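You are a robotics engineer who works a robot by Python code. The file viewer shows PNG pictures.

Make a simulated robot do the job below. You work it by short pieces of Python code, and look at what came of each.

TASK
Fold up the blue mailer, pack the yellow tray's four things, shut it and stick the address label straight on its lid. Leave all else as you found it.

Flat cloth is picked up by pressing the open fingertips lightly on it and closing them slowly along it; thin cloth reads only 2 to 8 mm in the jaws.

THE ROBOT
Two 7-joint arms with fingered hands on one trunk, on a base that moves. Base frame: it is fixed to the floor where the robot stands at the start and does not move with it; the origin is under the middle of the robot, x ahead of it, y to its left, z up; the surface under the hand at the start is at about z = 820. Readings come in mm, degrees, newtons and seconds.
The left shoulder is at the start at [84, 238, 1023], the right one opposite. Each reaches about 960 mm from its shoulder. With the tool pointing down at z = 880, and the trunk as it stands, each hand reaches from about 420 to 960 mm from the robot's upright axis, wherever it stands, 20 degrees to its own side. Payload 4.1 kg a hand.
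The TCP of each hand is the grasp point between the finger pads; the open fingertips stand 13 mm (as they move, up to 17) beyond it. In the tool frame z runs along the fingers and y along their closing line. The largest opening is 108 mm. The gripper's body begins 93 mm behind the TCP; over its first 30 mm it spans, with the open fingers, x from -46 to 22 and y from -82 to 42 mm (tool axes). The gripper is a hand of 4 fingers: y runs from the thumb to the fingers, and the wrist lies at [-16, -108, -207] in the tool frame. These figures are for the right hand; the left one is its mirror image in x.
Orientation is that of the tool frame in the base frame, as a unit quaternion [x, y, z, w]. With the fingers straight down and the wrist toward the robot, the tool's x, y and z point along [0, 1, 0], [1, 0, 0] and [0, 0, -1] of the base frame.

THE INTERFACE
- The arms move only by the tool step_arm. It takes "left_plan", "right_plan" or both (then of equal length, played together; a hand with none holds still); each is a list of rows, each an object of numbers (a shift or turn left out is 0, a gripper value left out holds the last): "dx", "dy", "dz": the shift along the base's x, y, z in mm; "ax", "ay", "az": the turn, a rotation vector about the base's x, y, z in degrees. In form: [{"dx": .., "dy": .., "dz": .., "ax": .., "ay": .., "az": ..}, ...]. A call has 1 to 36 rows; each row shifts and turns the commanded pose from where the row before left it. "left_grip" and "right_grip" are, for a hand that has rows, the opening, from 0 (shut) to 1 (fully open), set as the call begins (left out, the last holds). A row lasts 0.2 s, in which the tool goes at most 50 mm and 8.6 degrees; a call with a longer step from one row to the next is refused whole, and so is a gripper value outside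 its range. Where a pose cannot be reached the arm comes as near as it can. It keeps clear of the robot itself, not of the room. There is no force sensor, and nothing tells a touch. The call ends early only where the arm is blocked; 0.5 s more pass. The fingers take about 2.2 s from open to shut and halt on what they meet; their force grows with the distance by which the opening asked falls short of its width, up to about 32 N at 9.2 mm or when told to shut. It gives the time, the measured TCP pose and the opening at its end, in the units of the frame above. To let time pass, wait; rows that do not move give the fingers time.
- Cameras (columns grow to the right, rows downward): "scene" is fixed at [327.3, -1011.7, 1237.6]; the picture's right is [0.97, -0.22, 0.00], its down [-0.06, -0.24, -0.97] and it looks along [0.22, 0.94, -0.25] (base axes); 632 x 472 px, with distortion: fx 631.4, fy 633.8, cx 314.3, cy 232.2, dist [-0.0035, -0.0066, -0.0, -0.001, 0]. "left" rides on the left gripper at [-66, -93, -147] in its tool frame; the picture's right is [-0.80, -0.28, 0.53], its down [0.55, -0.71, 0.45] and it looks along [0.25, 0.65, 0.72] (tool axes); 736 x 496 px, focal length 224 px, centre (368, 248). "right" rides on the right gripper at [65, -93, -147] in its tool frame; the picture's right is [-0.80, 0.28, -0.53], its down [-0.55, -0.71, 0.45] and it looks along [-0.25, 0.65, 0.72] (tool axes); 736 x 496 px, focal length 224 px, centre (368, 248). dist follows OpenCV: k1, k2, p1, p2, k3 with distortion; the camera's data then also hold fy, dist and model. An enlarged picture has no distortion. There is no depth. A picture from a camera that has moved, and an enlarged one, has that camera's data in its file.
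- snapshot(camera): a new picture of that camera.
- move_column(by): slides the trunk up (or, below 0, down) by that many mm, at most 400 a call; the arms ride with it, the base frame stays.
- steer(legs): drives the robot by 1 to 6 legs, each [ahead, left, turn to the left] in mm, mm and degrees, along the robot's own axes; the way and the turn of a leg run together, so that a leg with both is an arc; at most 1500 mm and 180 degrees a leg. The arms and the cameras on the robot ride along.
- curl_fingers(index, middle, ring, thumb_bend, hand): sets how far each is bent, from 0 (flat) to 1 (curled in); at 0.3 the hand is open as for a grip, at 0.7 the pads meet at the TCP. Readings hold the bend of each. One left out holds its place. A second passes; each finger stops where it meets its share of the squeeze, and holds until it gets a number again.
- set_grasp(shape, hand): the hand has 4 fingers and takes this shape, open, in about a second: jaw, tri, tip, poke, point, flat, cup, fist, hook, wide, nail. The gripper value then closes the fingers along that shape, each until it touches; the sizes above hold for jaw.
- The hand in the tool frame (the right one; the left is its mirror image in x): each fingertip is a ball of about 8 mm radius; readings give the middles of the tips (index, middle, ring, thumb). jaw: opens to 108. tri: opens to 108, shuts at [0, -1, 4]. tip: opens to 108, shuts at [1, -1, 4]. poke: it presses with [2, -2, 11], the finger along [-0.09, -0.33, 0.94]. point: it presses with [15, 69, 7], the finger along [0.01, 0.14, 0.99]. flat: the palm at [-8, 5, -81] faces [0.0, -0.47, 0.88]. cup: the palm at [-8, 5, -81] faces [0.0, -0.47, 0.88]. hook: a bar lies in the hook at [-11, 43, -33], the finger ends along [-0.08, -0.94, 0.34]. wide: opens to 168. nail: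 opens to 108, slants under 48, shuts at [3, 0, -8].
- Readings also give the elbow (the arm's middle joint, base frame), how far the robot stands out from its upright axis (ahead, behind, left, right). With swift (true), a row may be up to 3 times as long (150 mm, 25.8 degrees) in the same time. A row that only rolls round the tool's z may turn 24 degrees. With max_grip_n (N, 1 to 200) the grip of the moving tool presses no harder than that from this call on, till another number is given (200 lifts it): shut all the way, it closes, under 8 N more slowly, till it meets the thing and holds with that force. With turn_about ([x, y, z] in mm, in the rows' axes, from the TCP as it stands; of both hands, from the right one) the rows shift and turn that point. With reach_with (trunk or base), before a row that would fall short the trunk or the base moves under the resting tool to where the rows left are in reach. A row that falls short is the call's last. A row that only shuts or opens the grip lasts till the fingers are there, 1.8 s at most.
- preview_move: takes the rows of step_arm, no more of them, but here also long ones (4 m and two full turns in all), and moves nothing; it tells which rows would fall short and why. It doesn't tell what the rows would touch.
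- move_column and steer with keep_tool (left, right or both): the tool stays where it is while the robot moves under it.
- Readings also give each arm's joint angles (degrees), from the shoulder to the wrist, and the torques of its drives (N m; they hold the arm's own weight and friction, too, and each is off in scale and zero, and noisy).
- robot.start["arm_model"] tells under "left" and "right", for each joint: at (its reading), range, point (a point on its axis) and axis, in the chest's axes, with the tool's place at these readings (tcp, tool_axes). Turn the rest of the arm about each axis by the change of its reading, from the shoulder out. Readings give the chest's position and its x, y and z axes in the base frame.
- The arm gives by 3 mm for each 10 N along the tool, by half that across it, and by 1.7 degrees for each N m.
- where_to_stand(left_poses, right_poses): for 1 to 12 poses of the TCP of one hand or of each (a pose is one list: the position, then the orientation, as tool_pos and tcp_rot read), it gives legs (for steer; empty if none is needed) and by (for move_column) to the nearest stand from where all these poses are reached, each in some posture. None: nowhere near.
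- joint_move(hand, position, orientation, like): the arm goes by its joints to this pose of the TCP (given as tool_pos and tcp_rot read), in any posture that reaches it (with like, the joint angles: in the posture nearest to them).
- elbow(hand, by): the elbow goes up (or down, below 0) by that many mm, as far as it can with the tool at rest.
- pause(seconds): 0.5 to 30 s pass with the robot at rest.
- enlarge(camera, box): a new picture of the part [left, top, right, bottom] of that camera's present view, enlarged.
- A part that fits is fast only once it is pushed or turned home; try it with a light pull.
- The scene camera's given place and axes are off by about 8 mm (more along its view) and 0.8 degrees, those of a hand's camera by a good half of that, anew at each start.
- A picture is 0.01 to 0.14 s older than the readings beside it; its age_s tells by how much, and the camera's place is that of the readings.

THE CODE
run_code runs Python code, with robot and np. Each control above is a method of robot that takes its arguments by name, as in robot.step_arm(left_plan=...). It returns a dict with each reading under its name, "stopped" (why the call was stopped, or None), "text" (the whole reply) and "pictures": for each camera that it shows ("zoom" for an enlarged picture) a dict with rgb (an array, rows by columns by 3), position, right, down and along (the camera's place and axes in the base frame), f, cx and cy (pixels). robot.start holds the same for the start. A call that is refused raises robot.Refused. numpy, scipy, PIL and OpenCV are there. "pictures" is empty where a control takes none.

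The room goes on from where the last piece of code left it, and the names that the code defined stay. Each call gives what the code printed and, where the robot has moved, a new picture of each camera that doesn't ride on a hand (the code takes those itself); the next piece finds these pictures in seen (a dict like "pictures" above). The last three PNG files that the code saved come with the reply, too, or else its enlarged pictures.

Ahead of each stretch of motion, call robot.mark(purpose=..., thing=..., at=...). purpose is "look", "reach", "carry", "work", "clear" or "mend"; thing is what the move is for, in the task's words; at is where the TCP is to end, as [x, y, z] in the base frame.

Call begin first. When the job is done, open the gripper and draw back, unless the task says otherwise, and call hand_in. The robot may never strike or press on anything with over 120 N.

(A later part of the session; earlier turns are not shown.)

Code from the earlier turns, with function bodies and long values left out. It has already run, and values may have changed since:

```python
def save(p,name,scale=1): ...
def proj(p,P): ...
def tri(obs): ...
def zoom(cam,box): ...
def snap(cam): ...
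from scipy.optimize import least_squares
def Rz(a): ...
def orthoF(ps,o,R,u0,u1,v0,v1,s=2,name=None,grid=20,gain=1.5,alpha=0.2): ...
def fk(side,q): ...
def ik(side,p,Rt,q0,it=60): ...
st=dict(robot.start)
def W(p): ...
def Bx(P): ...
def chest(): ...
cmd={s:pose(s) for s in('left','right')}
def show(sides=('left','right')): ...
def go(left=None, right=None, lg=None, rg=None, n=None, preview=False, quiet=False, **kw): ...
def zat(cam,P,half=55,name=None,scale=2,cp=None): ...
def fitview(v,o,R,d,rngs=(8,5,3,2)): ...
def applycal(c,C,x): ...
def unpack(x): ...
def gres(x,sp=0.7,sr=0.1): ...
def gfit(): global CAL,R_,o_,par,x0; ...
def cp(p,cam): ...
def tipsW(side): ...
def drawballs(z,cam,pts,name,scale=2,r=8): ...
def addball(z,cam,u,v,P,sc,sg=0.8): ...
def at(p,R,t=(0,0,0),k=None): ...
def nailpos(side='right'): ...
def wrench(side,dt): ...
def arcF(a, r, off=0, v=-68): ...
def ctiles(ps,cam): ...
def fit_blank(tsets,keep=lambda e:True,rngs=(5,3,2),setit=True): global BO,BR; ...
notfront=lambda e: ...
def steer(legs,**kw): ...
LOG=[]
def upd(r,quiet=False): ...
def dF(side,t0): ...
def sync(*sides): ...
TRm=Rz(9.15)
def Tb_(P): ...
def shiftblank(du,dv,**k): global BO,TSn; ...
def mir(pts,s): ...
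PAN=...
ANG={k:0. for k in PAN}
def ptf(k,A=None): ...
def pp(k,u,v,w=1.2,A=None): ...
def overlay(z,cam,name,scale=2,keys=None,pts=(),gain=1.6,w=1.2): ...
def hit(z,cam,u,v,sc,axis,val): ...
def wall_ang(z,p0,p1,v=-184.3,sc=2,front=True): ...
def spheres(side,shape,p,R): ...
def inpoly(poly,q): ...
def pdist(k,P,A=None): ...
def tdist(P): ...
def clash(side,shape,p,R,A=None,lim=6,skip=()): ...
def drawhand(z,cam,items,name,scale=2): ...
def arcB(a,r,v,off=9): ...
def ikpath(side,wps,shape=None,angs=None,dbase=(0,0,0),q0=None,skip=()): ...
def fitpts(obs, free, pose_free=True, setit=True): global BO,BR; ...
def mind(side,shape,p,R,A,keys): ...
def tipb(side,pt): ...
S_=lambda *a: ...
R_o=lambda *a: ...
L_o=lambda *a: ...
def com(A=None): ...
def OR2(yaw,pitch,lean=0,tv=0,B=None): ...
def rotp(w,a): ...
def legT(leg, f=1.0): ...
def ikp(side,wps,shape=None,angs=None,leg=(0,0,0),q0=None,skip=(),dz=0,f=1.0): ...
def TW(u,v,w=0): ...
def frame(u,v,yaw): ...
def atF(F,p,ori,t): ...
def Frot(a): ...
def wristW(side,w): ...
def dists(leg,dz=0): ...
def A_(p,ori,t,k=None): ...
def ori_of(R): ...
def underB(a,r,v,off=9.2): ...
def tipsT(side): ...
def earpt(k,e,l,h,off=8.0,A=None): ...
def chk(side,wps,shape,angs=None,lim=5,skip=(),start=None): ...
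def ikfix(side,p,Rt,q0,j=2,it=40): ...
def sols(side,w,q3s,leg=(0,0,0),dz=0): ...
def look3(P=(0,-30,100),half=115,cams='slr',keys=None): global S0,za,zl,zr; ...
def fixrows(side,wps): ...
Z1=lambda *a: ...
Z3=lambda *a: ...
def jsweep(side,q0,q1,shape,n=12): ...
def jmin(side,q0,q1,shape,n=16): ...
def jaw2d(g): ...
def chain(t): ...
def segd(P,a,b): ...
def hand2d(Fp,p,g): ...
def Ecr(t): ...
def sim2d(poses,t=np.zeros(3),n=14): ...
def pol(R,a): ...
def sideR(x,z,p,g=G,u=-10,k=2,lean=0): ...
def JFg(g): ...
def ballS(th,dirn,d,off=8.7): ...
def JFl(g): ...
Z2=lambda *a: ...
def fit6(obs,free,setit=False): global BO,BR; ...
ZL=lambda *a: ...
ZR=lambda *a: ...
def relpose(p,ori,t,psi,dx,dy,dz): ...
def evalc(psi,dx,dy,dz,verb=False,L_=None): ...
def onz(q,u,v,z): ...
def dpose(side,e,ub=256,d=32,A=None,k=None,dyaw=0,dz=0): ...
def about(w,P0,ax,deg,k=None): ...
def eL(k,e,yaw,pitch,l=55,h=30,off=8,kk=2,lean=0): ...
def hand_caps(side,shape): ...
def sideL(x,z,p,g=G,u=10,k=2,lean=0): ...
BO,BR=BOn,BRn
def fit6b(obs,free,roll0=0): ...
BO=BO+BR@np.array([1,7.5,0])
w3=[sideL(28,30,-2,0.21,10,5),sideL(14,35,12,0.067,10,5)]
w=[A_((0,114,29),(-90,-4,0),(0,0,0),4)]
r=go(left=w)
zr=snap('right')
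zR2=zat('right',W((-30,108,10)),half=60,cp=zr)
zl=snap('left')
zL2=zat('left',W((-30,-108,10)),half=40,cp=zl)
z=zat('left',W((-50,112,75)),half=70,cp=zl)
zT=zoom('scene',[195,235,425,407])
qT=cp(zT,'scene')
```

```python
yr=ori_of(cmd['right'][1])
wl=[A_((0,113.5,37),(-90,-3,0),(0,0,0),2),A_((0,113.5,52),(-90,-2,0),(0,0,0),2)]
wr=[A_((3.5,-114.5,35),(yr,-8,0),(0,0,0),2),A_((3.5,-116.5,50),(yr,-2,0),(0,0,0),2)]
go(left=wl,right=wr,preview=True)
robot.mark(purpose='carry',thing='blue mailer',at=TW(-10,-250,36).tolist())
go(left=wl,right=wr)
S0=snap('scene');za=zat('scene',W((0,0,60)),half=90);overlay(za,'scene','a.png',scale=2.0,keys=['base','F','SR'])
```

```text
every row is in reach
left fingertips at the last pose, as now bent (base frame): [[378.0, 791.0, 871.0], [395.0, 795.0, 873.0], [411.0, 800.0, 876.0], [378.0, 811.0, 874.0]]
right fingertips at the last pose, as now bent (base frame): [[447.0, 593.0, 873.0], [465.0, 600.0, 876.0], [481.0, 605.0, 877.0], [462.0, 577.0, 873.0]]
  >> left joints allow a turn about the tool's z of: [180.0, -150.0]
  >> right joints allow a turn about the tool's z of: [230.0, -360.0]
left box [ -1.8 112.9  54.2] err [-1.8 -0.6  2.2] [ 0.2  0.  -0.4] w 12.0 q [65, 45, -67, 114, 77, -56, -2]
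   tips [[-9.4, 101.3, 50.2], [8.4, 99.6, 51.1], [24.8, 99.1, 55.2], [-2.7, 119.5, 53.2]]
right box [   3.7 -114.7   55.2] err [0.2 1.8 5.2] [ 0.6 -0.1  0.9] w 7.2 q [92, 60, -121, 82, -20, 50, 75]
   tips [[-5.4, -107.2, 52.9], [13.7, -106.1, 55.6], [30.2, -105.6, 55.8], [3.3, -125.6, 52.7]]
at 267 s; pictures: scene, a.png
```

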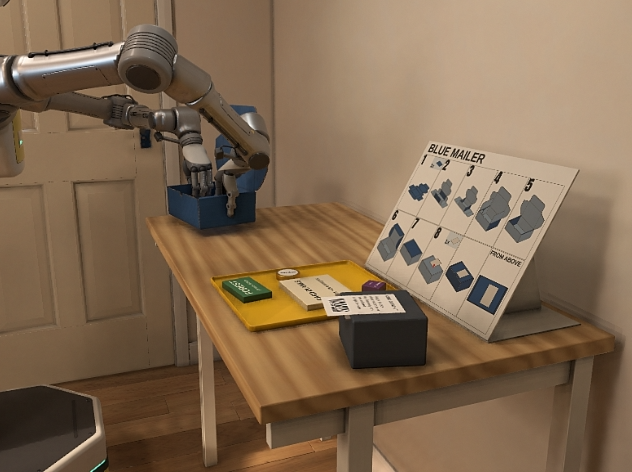

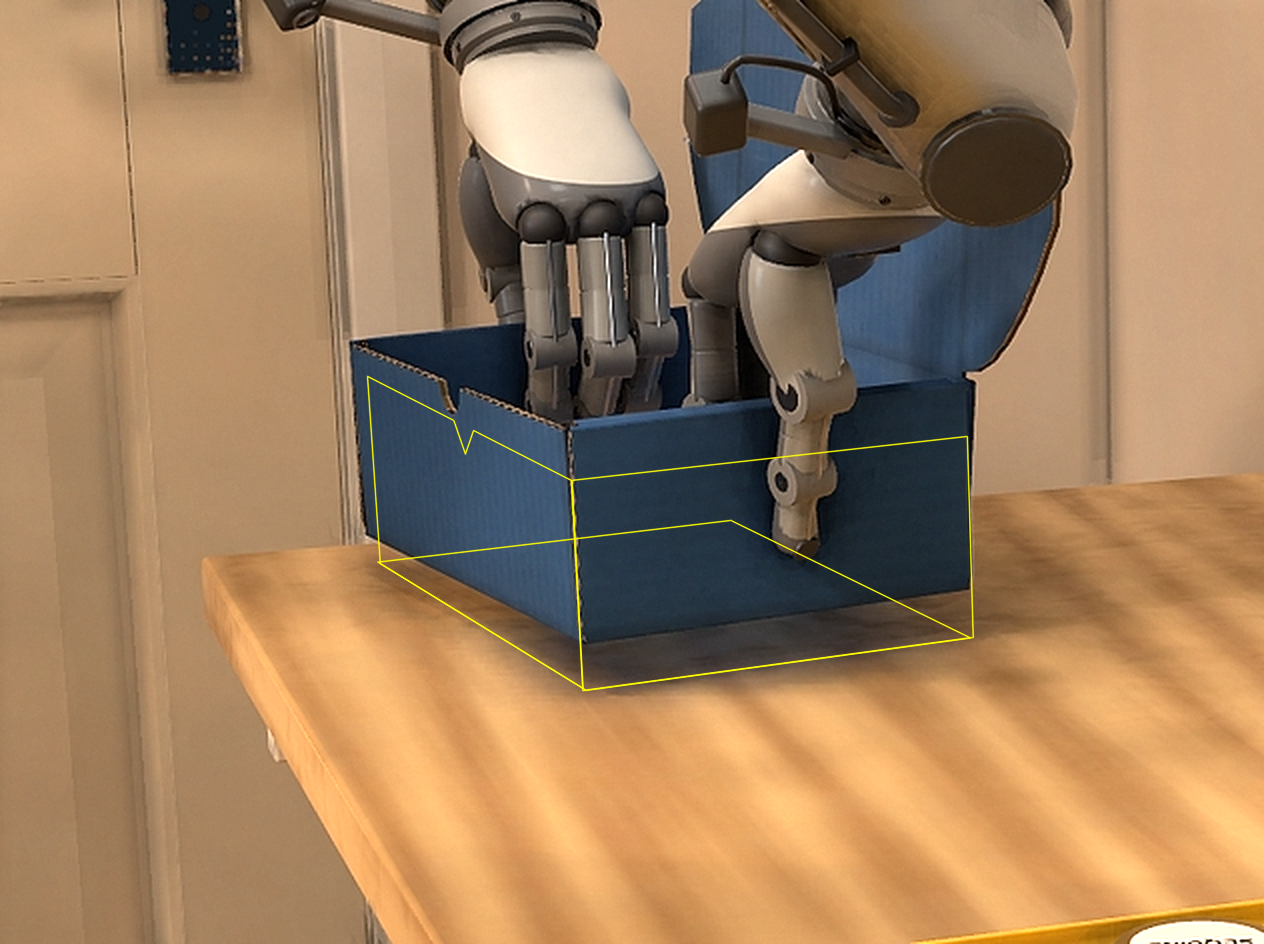

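```python
cmd['right']=(cmd['right'][0]+BR@np.array([0,1.0,4.5]),cmd['right'][1])
T,Rd=steer([[0,-305,0]]);BO=T(BO);BO[2]=820.5;BR=Rd@BR;show()
print('box in table',Tb_(BO),np.degrees(np.arctan2(BR[1,0],BR[0,0]))-9.15,'base',Tb_(np.r_[st['robot x, y, heading'][:2],0]).round())
wl=[(cmd['left'][0]+[0,0,-17],cmd['left'][1],3)];wr=[(cmd['right'][0]+[0,0,-21],cmd['right'][1],3)]
go(left=wl,right=wr)
look3((0,0,100),130,'slr')
```

```text
base [-178.   695.2    9.5] [-127.7  398.     9.2]
left box [ -3.3 110.6  53.3] err [-3.3 -2.9  1.3] [ 0.1  0.  -0.5] w 11.9 q [65, 44, -67, 114, 77, -56, -2]
   tips [[-10.9, 99.0, 49.4], [6.7, 99.0, 50.7], [23.5, 98.7, 53.7], [-4.1, 117.3, 52.2]]
right box [   1.8 -116.5   54.6] err [-1.7 -1.   0.1] [ 0.4 -0.   0.9] w 7.3 q [92, 60, -121, 83, -20, 50, 76]
   tips [[-5.5, -107.8, 51.0], [11.3, -107.1, 54.0], [29.0, -107.1, 55.7], [1.4, -127.4, 52.1]]
box in table [ -28.56355656 -133.49812438    0.        ] 8.819854611734089 base [-617.  -37. -820.]
  >> left joints allow a turn about the tool's z of: [180.0, -150.0]
  >> right joints allow a turn about the tool's z of: [230.0, -360.0]
left box [ -4.3 110.6  40.4] err [-4.3 -2.9  5.4] [-0.1  0.2 -0.6] w 12.0 q [64, 44, -68, 113, 76, -55, -3]
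   tips [[-12.0, 99.0, 36.5], [5.3, 98.1, 39.1], [22.5, 98.6, 40.7], [-5.2, 117.2, 39.3]]
right box [   1.6 -116.    35.5] err [-1.9 -0.5  2. ] [ 0.2 -0.   1. ] w 7.4 q [89, 58, -121, 81, -20, 49, 74]
   tips [[-8.0, -108.3, 32.0], [10.4, -107.3, 35.0], [28.8, -106.6, 36.6], [1.2, -126.9, 33.0]]
at 271 s; pictures: scene, a.png, r.png, l.png
```

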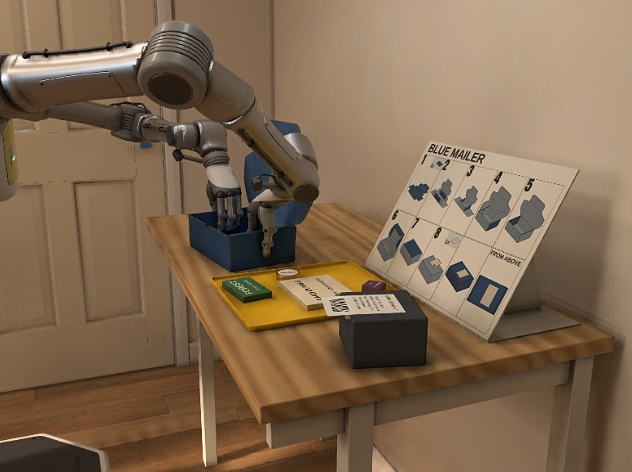

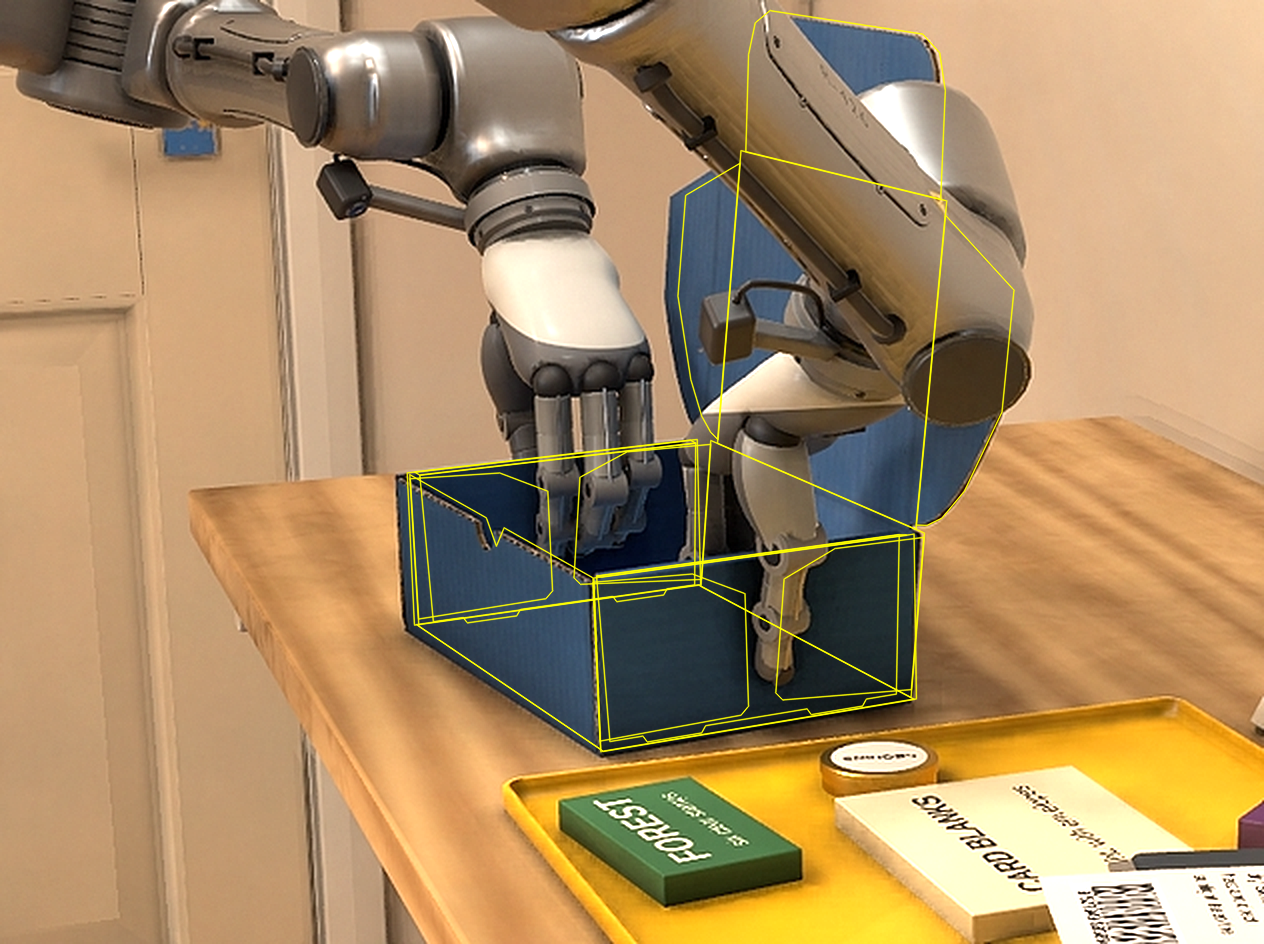

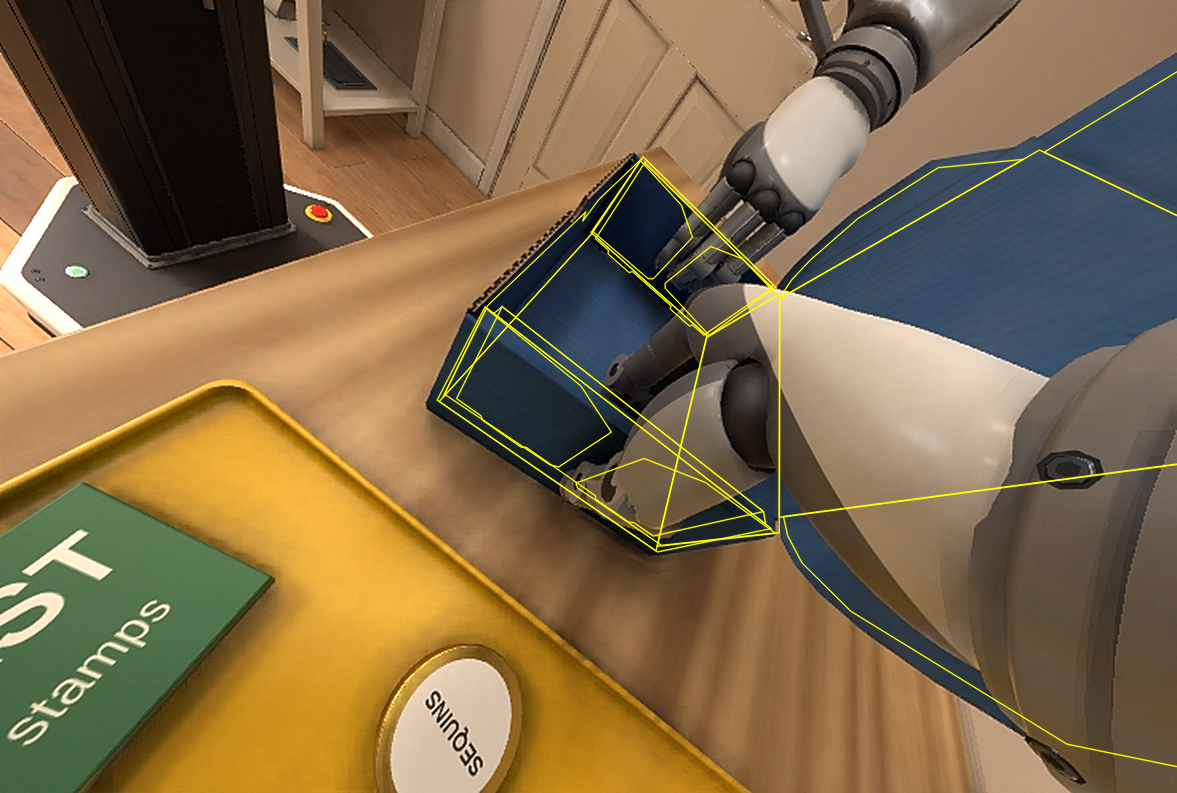

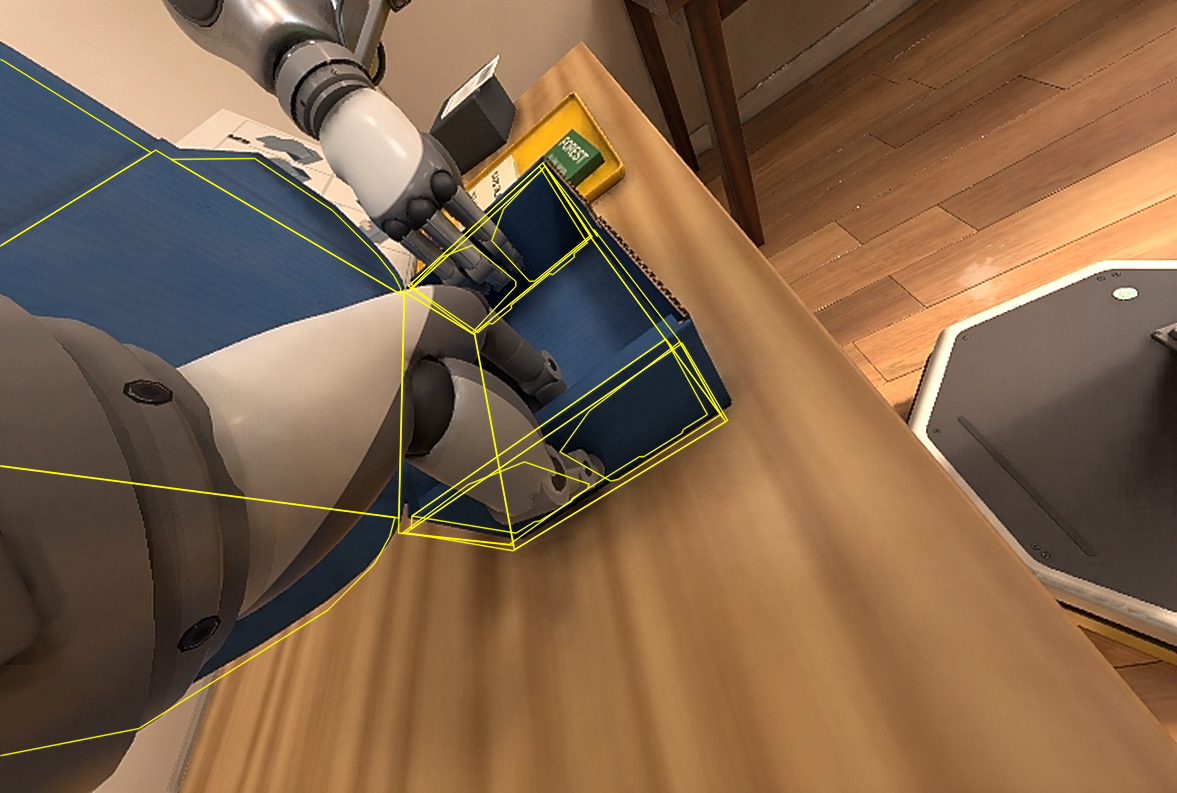

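```python
def fitbox(obs,x0,name='',zb=2.0,fix=None):
    # obs: (pic,cam,scale,px,py,su,sv,top); x: u,v,yaw,Lu,Lv,H in the table frame
    def P(x,su,sv,t): return TW(x[0],x[1],zb+t*x[5])+TRm@Rz(x[2])@np.array([su*x[3]/2,sv*x[4]/2,0])
    def f(x):
        out=[]
        for z,cam,sc,px,py,su,sv,t in obs:
            q=cp(z,cam);p=P(x,su,sv,t);d=(p-q['position'])@q['along'];out+=list((proj(q,p)-np.array([px,py])/sc)*d/q['f'])
        return np.r_[out,(x-np.array(x0))*(0.01 if fix is None else np.array(fix))]
    s=least_squares(f,np.array(x0,float));print(name,s.x.round(1),'res',np.abs(s.fun[:2*len(obs)]).reshape(-1,2).max(1).round(1));return s.x
ZT=lambda *a:(zT,'scene',2.0)+a
xF=fitbox([ZT(149,255,-1,1,1),ZT(298,229,1,1,1),ZT(423,312,1,-1,1),ZT(267,343,-1,-1,1),ZT(150,287,-1,1,0),ZT(269,373,-1,-1,0),ZT(424,345,1,-1,0)],[-92,-400,9,57,100,14],'forest scene')
xF=fitbox([ZT(149,255,-1,1,1),ZT(298,229,1,1,1),ZT(423,312,1,-1,1),ZT(267,343,-1,-1,1),ZT(150,287,-1,1,0),ZT(269,373,-1,-1,0),ZT(424,345,1,-1,0),R_o(85,483,-1,1,1),R_o(273,579,1,1,1)],[-92,-400,9,57,100,14],'forest both')
xP=fitbox([ZT(461,253,-1,1,1),ZT(727,216,1,1,1),ZT(616,386,-1,-1,1),ZT(461,283,-1,1,0),ZT(617,417,-1,-1,0)],[28,-462,1,104,140,13],'pack')
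xC=fitbox([ZT(917,277,-1,1,1),ZT(959,247,1,1,1),ZT(1050,261,1,-1,1),ZT(1011,293,-1,-1,1)],[130,-485,40,35,35,18],'cube',fix=[.01,.01,.01,.01,.01,1])
qr=cp(zr,'right')
print('tin',Tb_(tri([(cp(zT,'scene'),510/2,206/2),(qr,452/1.6,735/1.6)])) if False else '')
```

```text
forest scene [ -91.3 -398.3    8.8   57.2  100.3   11.4] res [0.1 0.2 0.2 0.3 0.3 0.6 0.3]
forest both [ -92.1 -402.6    9.3   57.2   96.5   12.9] res [0.8 0.7 0.6 0.8 1.8 1.5 0.5 0.6 0.9]
pack [  30.6 -457.2    2.1  103.7  140.1   11. ] res [0.1 0.2 0.2 0.2 0.2]
cube [ 131.6 -489.4   40.9   36.6   34.1   18. ] res [0.1 0.2 0.1 0.1]
tin 
at 271 s; pictures: none, as the robot has not moved
```

```python
def OT(yaw,pitch=0,lean=0): return OR2(yaw,pitch,lean,B=TRm)
def T_(p,ori,k=None,t=(0,0,0)):
    R=OT(*ori);w=(TW(*p)-R@np.array(t,float),R);return w if k is None else w+(k,)
pl,Rl=cmd['left'];pr,Rr=cmd['right']
wl=fixrows('left',[(pl+[0,0,4],Rl,2),(pl+[0,0,80],Rl,3),A_((-10,190,140),(-75,8,0),(0,0,0),3),A_((0,245,135),(-55,15,0),(0,0,0),5)])
wr=fixrows('right',[(pr+[0,0,2],Rr,2),(pr+[0,0,85],Rr,3),T_((0,-330,135),(70,0),4),T_((28,-457,120),(2,0),9)])
chk('left',wl,0.35);chk('right',wr,0.35)
go(left=wl,right=wr,preview=True);ikp('right',wr)
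print(jaw2d(1.0),jaw2d(0.6),jaw2d(0.3))
```

```text
0 [  0 113  39] wr 516 
1 [  0 113 115] wr 506 
2 [-10 190 140] wr 430 
3 [  0 245 135] wr 377 
0 [   4 -115   36] wr 576 
1 [   4 -115  118] wr 563 
2 [  -2 -199  135] wr 535 
3 [   6 -328  120] wr 497 
every row is in reach
left fingertips at the last pose, as now bent (base frame): [[397.0, 612.0, 956.0], [406.0, 626.0, 959.0], [416.0, 640.0, 961.0], [385.0, 629.0, 954.0]]
right fingertips at the last pose, as now bent (base frame): [[580.0, 96.0, 937.0], [584.0, 77.0, 940.0], [588.0, 60.0, 942.0], [563.0, 84.0, 937.0]]
[   4 -115   36] [ 69  59 -85  76 -50  62  93] e 0.0 mg 53 elbT [-240. -523.  328.] 
[   4 -115  118] [ 74  62 -81  78 -50  68  98] e 0.0 mg 47 elbT [-245. -530.  365.] 
[  -2 -199  135] [ 70  76 -79  85 -51  53 119] e 0.0 mg 53 elbT [-315. -590.  385.] 
[   6 -328  120] [  44   78  -37   91 -108   59  172] e 105.3 mg 0 elbT [-374. -622.  322.] 
([array([ 38., -90.]), array([ 68., -48.]), array([ 68., -18.]), array([62.,  4.])], [array([ -38., -100.]), array([-52., -50.]), array([-60., -19.]), array([-61.,   2.])]) ([array([ 38., -90.]), array([ 58.48, -42.88]), array([ 52.24, -12.64]), array([40.4 ,  6.88])], [array([ -38., -100.]), array([-45.76, -48.4 ]), array([-45.76, -17.24]), array([-40.2,   4.8])]) ([array([ 38., -90.]), array([ 50.92, -40.72]), array([ 39.16, -11.56]), array([24.2 ,  6.52])], [array([ -38., -100.]), array([-40.24, -47.2 ]), array([-34.24, -16.76]), array([-24.6,   4.8])])
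at 271 s; pictures: scene
```

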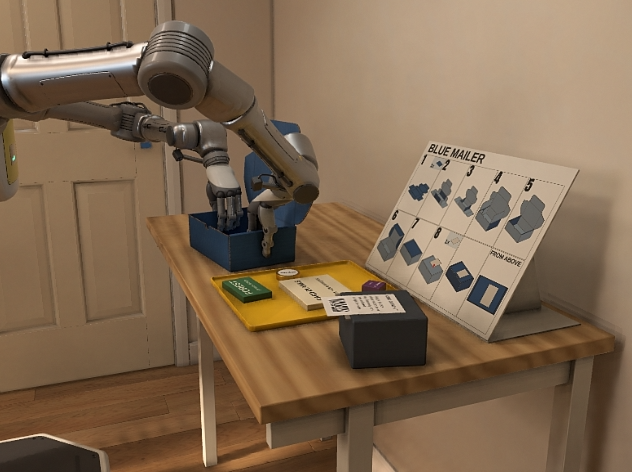

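```python
robot.mark(purpose='clear',thing='blue mailer',at=wr[1][0].tolist())
go(left=[(wl[0][0],wl[0][1],3),wl[1]],right=[(wr[0][0],wr[0][1],3),wr[1]],lg=0.35,rg=0.35)
look3((0,0,100),130,'slr')
zR2=zat('right',W((-20,108,10)),half=55,cp=zr);overlay(zR2,'right','r.png',scale=1.6,gain=3.0,keys=[])
zL2=zat('left',W((-20,-108,10)),half=55,cp=zl);overlay(zL2,'left','l.png',scale=1.6,gain=3.5,keys=[])
overlay(za,'scene','a.png',scale=2.0,keys=[])
```

```text
>> left joints allow a turn about the tool's z of: [180.0, -150.0]
  >> right joints allow a turn about the tool's z of: [60.0, -280.0]
left box [ -3.6 111.5 116.4] err [-3.6 -2.   1.4] [ 0.1  0.  -0.4] w 39.3 q [69, 46, -63, 116, 83, -60, -1]
   tips [[-11.4, 84.3, 111.2], [6.7, 83.8, 111.4], [23.3, 84.1, 115.4], [-1.4, 138.6, 114.8]]
right box [   1.6 -115.   117.4] err [-1.9  0.5 -1.1] [0.4 0.1 0.9] w 37.1 q [98, 63, -121, 84, -22, 54, 80]
   tips [[-8.5, -88.8, 112.1], [10.0, -87.4, 112.5], [28.9, -86.7, 116.3], [4.8, -142.5, 114.7]]
at 272 s; pictures: scene, r.png, l.png, a.png
```

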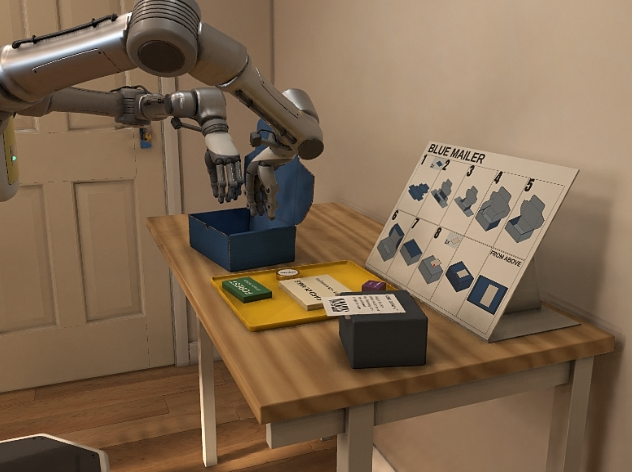

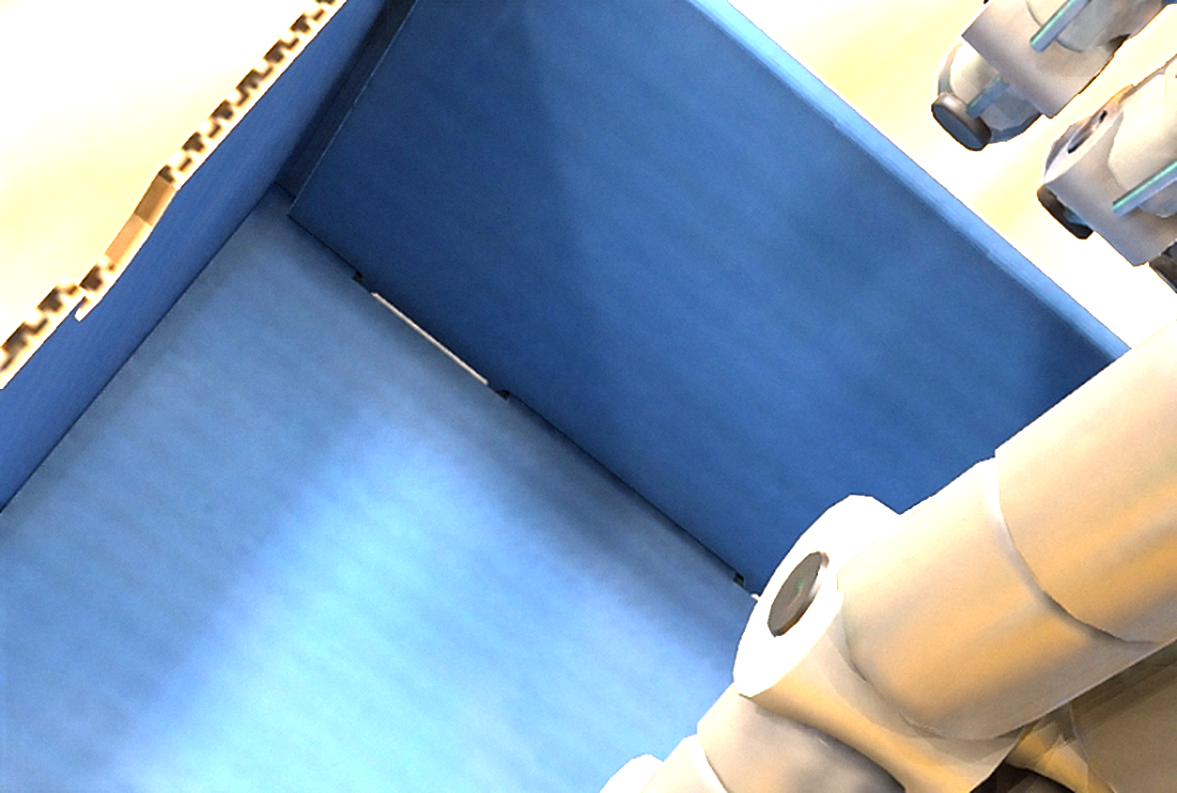

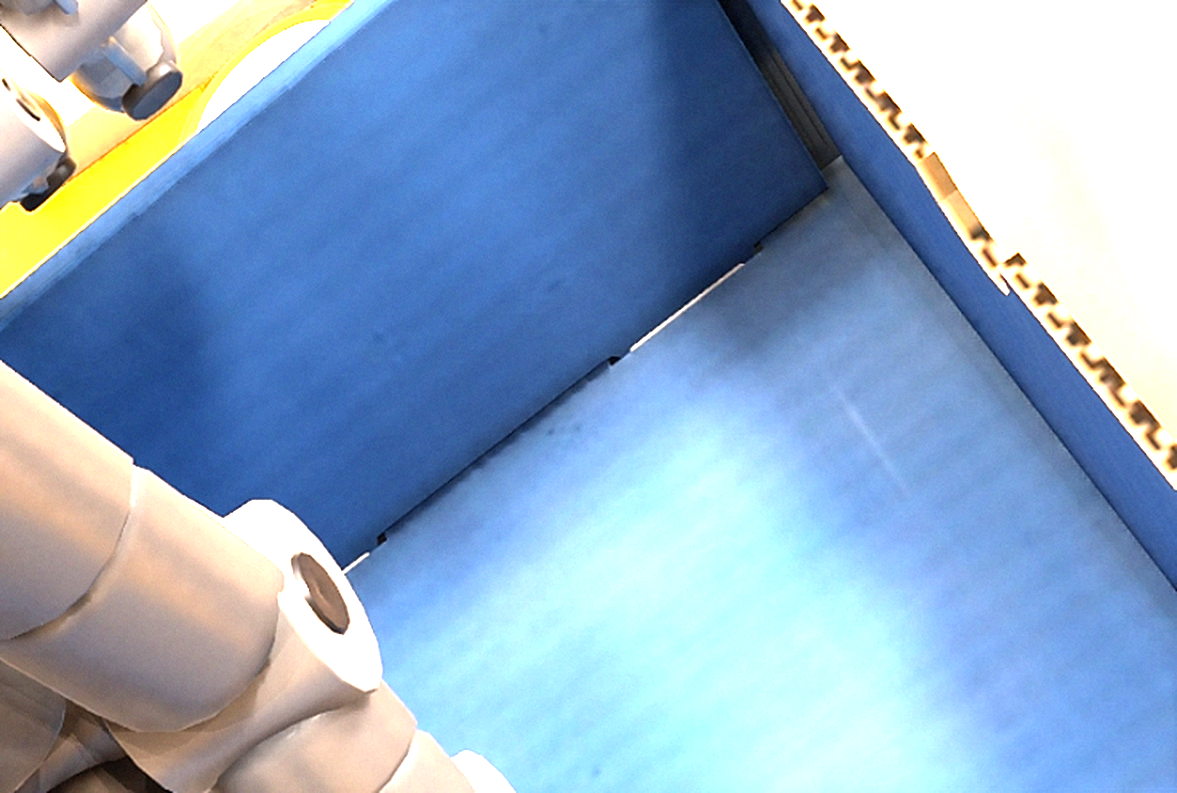

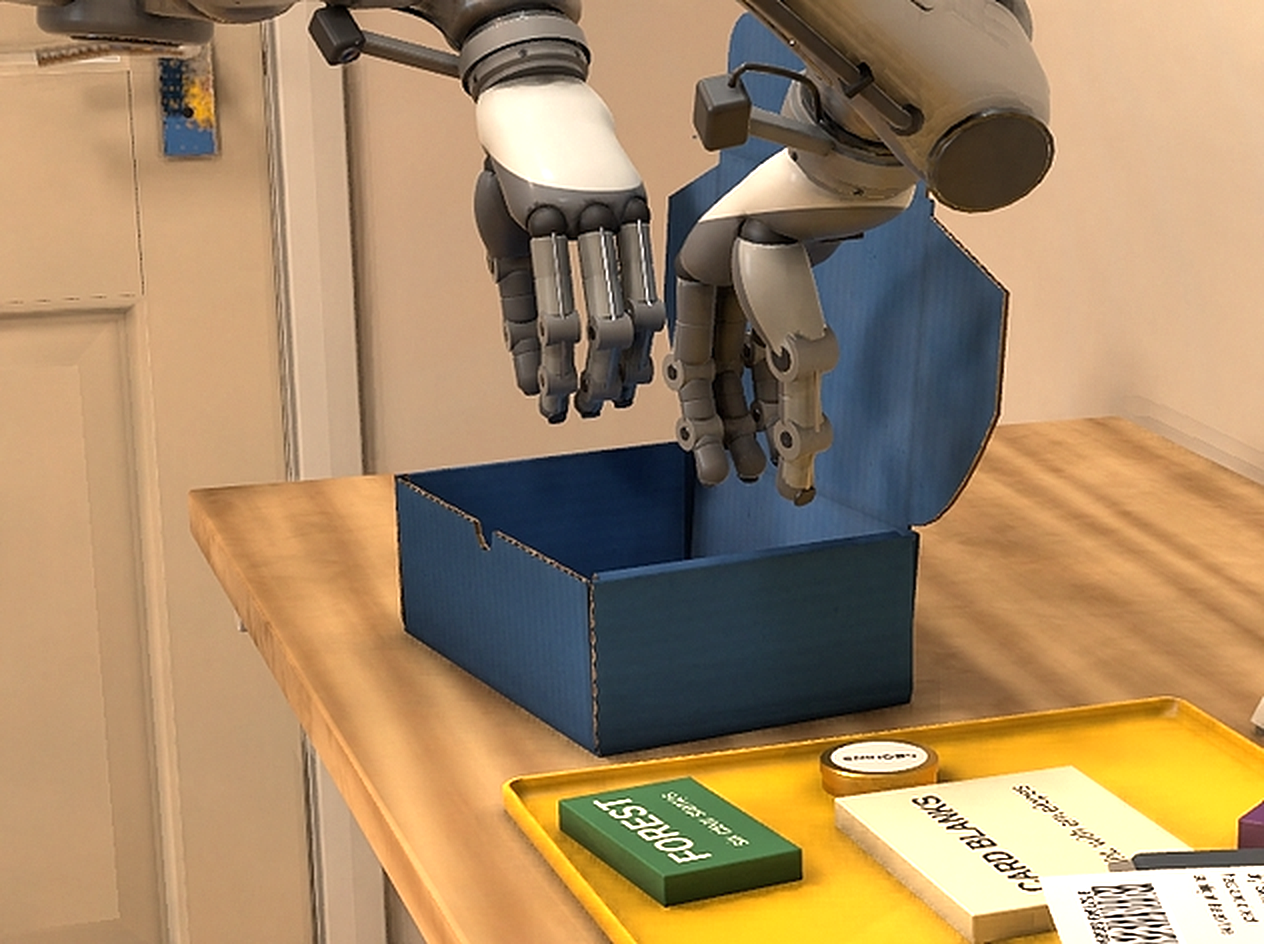

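```python
obs=[S_(599,755,'SR',-77.5,-116,0),S_(912,702,'SR',77.5,-116,0),S_(593,577,'SR',-77.5,-193,0),S_(396,477,'SL',-77.5,193,0),S_(405,632,'SL',-77.5,116,0),S_(1006,292,'dR',271.8,-171.9,1),S_(919,533,'B',153,-113,0),S_(668,198,'dL',271.8,171.9,1),S_(931,204,'lid',302,-105,0),S_(588,582,'F',-153,-113,0),
ZR(355,279,'base',-55,106.7,2.4),ZR(506,399,'base',-25,106.7,2.4),ZR(735,580,'base',25,106.7,2.4),ZL(762,250,'base',-55,-106.7,2.4),ZL(611,366,'base',-25,-106.7,2.4),ZL(385,541,'base',25,-106.7,2.4)]
fit6(obs,['F','B','lid','dL','dR','SR','SL'],True)
print('box in table',Tb_(BO),np.degrees(np.arctan2(BR[1,0],BR[0,0]))-9.15)
wl=fixrows('left',[A_((-10,190,140),(-75,8,0),(0,0,0),4),A_((0,245,135),(-55,15,0),(0,0,0),5)])
wr=fixrows('right',[T_((0,-330,135),(70,0),4),T_((28,-457,120),(2,0),9)])
robot.mark(purpose='reach',thing='card blanks pack',at=TW(30,-458,15).tolist())
go(left=wl,right=wr,rg=1.0)
upd(robot.set_grasp(shape='wide',hand='right'));show(('right',));print(st['right_fingertips'])
zr=snap('right');save(zr,'r.png',1.6)
```

```text
shift [-5.5 -4.8  1. ] roll,pitch,dz [-0.2  0.2 -0.1] {'F': 89.2, 'B': 86.1, 'lid': -0.4, 'dL': -4.9, 'dR': -1.1, 'SR': 92.2, 'SL': 90.3} res [0.4 1.  1.5 0.2 1.2 0.6 1.  0.  1.2 0.5 0.6 0.3 0.3 0.7 0.4 0.1]
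box in table [ -33.25342566 -139.1006083     0.        ] 9.788895849456845
  >> left joints allow a turn about the tool's z of: [230.0, -70.0]
  >> right joints allow a turn about the tool's z of: [10.0, -360.0]
left box [ -4.3 242.3 137.4] err [-4.3 -2.7  2.4] [ 0.3 -0.1 -0.6] w 39.3 q [42, 67, -50, 139, 43, -52, 40]
   tips [[5.0, 215.3, 140.3], [20.2, 225.2, 140.7], [32.9, 235.9, 144.5], [-17.0, 264.5, 128.0]]
right box [   3.4 -324.8  120.2] err [-2.9 -1.1  0.2] [-0.2  0.   0.8] w 105.0 q [30, 37, 21, 96, -144, 98, 173]
   tips [[65.4, -323.4, 116.4], [63.5, -342.1, 115.2], [63.0, -360.9, 120.9], [-57.7, -324.4, 118.6]]
right box [   3.4 -324.8  120.3] err [-2.9 -1.1  0.3] [-0.2 -0.1  0.9] w 164.1 q [30, 37, 21, 96, -144, 98, 173]
   tips [[94.5, -327.6, 139.7], [90.8, -346.1, 136.7], [89.5, -363.3, 141.2], [-86.3, -324.0, 136.3]]
[[8.1, 90.8, -19.2], [-10.7, 89.4, -16.1], [-27.9, 90.2, -20.6], [-10.1, -89.1, -16.2]]
at 279 s; pictures: scene, r.png
```

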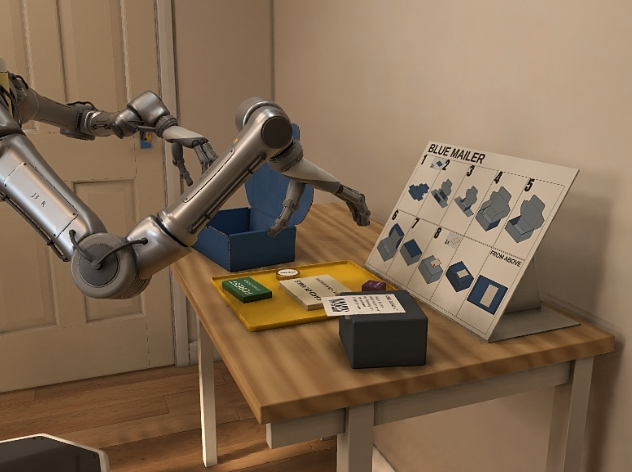

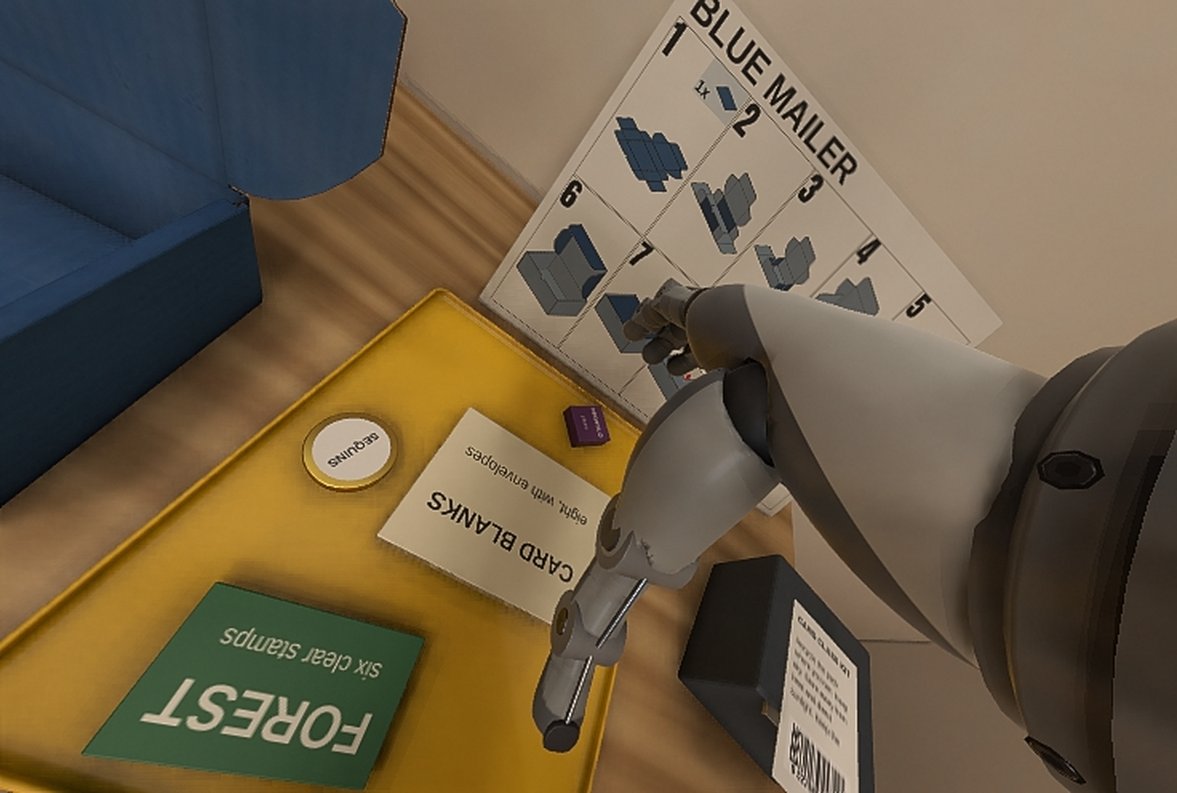

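```python
print('elbow',Tb_(np.array(st['right_elbow'])).round())
def obst(Pt):
    # clearance of table-frame points to card stand, dispenser, tray things, table
    d={}
    def bx(c,h,yaw=0):
        q=np.abs((Pt-np.array(c))@Rz(yaw))-np.array(h);return np.linalg.norm(np.maximum(q,0),axis=1)+np.minimum(q.max(1),0)
    d['disp']=bx((50,-715,44),(75,65,44),-15);d['label']=bx((10,-700,88),(62,40,3),-15);d['tray']=bx((10,-455,10),(155,140,10));d['table']=bx((104,-229,-20),(294,541,20))
    n=np.array([-0.88,0,0.47]);t=np.array([0.47,0,0.88]);Q=Pt-np.array([180,-540,0]);q=np.abs(np.c_[Q@n,Q[:,1],Q@t-155])-np.array([3,215,155]);d['card']=np.linalg.norm(np.maximum(q,0),axis=1)
    return d
def clr(side,shape,P,R):
    S=spheres(side,shape,P,R);Ps=np.array([s[0] for s in S]);rs=np.array([s[1] for s in S])
    dd={k:(pdist(k,Ps)-rs).min() for k in PAN};Pt=np.array([Tb_(W(p)) for p in Ps]);dd.update({k:(v-rs).min() for k,v in obst(Pt).items()});return dd
def jsw(side,q0,q1,shape,n=10):
    c,C=chest()
    for t in np.linspace(0,1,n+1):
        q=np.array(q0)+t*(np.array(q1)-np.array(q0));P,R,pts,axs=fk(side,q);P=c+C@P;R=C@R;dd=clr(side,shape,P,R);k=sorted(dd,key=dd.get)[:2]
        print(round(t,2),'tcpT',Tb_(P).round().astype(int),'elb',Tb_(c+C@pts[3]).round().astype(int),'wr',Tb_(c+C@pts[5]).round().astype(int),[(x,round(dd[x])) for x in k])
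w=T_((28,-459,110),(2,0))
print(sols('right',w,[-100,-80,-60,-40,-20]))
c,C=chest();q1,e,mg=ik('right',C.T@(w[0]-c),C.T@w[1],[60,25,-60,105,50,-85,50]);print(q1.round(),e,mg)
jsw('right',st['right_joint angles'],q1,1.0)
```

```text
elbow [-335. -496.  111.]
[([85, 85, -100, 91, -93, 34, -153], 19, [-359, -603, 446]), ([80, 87, -100, 113, 56, -37, 63], 31, [-373, -612, 435]), ([70, 85, -80, 91, -97, 41, -154], 18, [-368, -614, 411]), ([65, 87, -80, 113, 57, -44, 57], 31, [-380, -622, 399]), ([56, 83, -60, 91, -102, 48, -155], 17, [-374, -621, 373]), ([51, 84, -60, 112, 58, -51, 52], 32, [-387, -627, 357]), ([44, 78, -40, 91, -107, 57, -158], 14, [-379, -622, 325]), ([38, 77, -40, 112, 56, -61, 45], 32, [-390, -624, 299]), ([34, 70, -20, 91, -115, 68, -163], 9, [-379, -611, 261]), ([29, 63, -20, 111, 51, -75, 35], 33, [-384, -597, 213])]
[ 40.  79. -44. 112.  57. -59.  47.] 6.553625463291806e-13 32.033215068755084
0.0 tcpT [  21 -458  122] elb [-339 -496  109] wr [ -88 -479  328] [('tray', 90), ('table', 110)]
0.1 tcpT [  45 -384  186] elb [-337 -513  128] wr [-100 -458  354] [('dR', 47), ('lid', 111)]
0.2 tcpT [  42 -312  256] elb [-337 -530  147] wr [-111 -444  375] [('T', 35), ('lid', 59)]
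0.3 tcpT [  24 -261  329] elb [-338 -545  167] wr [-118 -436  391] [('T', 71), ('dR', 103)]
0.4 tcpT [  12 -240  396] elb [-341 -560  188] wr [-120 -433  402] [('T', 93), ('lid', 134)]
0.5 tcpT [  23 -249  443] elb [-345 -573  208] wr [-116 -434  407] [('T', 115), ('lid', 166)]
0.6 tcpT [  59 -280  454] elb [-351 -586  229] wr [-107 -438  406] [('T', 125), ('lid', 174)]
0.7 tcpT [ 104 -323  415] elb [-358 -598  250] wr [ -95 -444  396] [('T', 128), ('dR', 157)]
0.8 tcpT [ 130 -370  329] elb [-367 -608  272] wr [ -84 -452  377] [('dR', 111), ('T', 149)]
0.9 tcpT [ 108 -417  216] elb [-377 -617  293] wr [ -78 -464  350] [('card', 113), ('dR', 126)]
1.0 tcpT [  28 -459  110] elb [-390 -626  314] wr [ -80 -479  317] [('tray', 78), ('table', 98)]
at 279 s; pictures: none, as the robot has not moved
```

```python
zr0=zr;q0r=cp(zr0,'right')
zA=zat('right',TW(20,-410,10),half=130,cp=zr0);overlay(zA,'right','r.png',scale=1.6,gain=1.5,keys=[])
zB=zat('right',TW(131,-489,15),half=40,cp=zr0);overlay(zB,'right','l.png',scale=1.6,gain=1.7,keys=[])
zC=zat('right',TW(30,-700,80),half=110,cp=zr0);overlay(zC,'right','a.png',scale=1.6,gain=1.4,keys=[])
```

```text
at 279 s; pictures: r.png, l.png, a.png
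```

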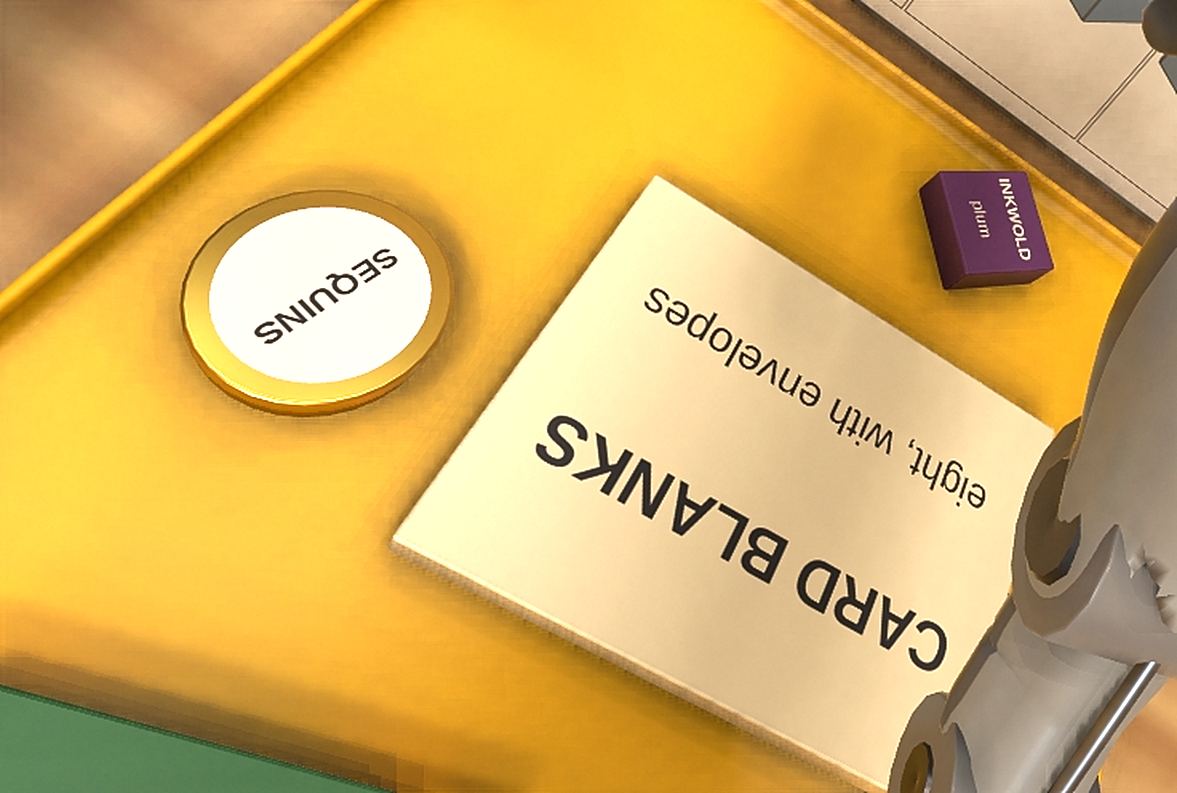

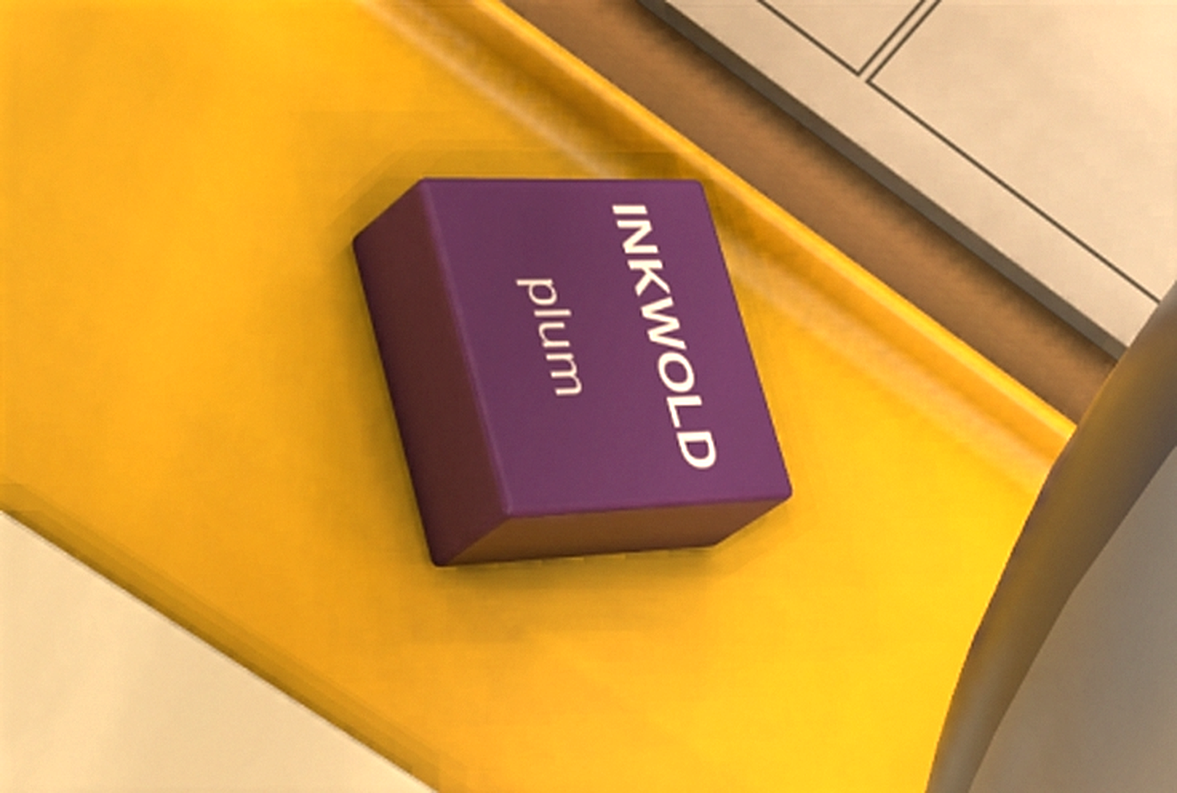

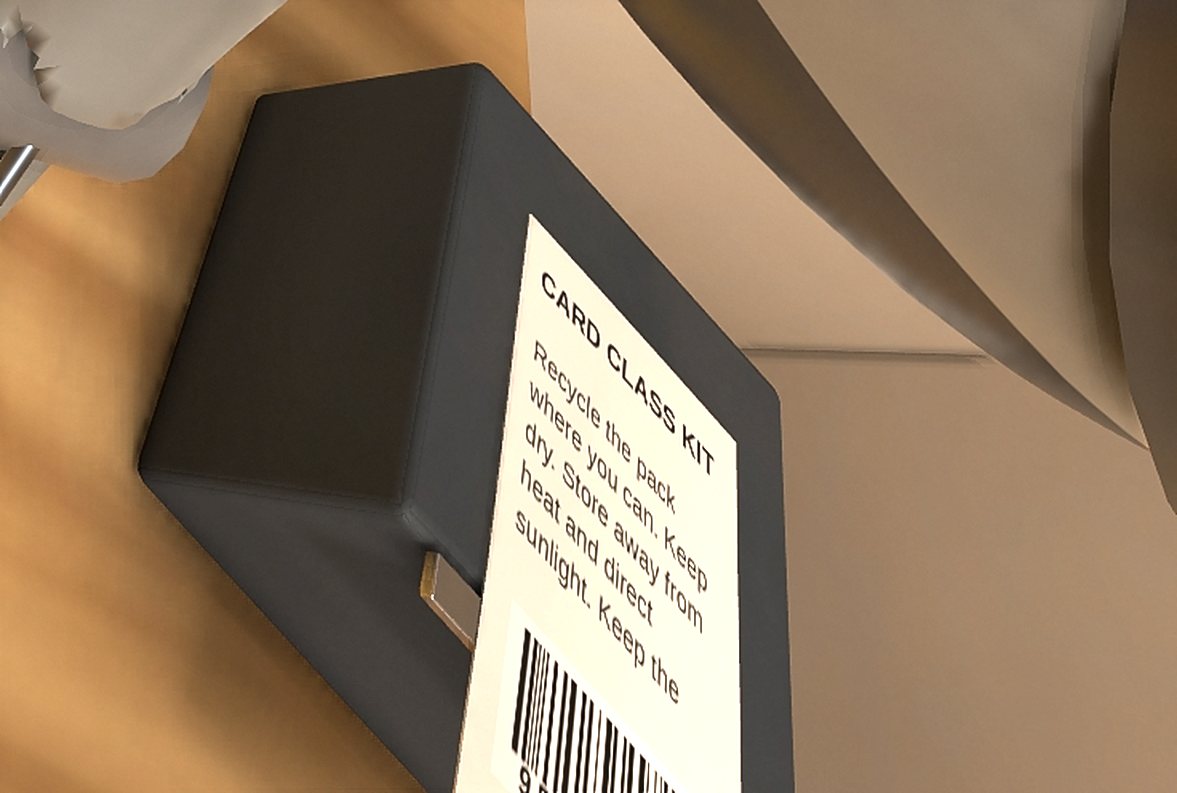

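```python
import inspect
r=robot.snapshot(camera='scene')
from PIL import Image
Image.fromarray(r['pictures']['scene']['rgb']).resize((1264,944)).save('s0.png')
r=robot.snapshot(camera='right')
Image.fromarray(r['pictures']['right']['rgb']).resize((1178,794)).save('r0.png')
print(r['text'])
```

```text
taken
at 279 s; pictures: s0.png, r0.png
```

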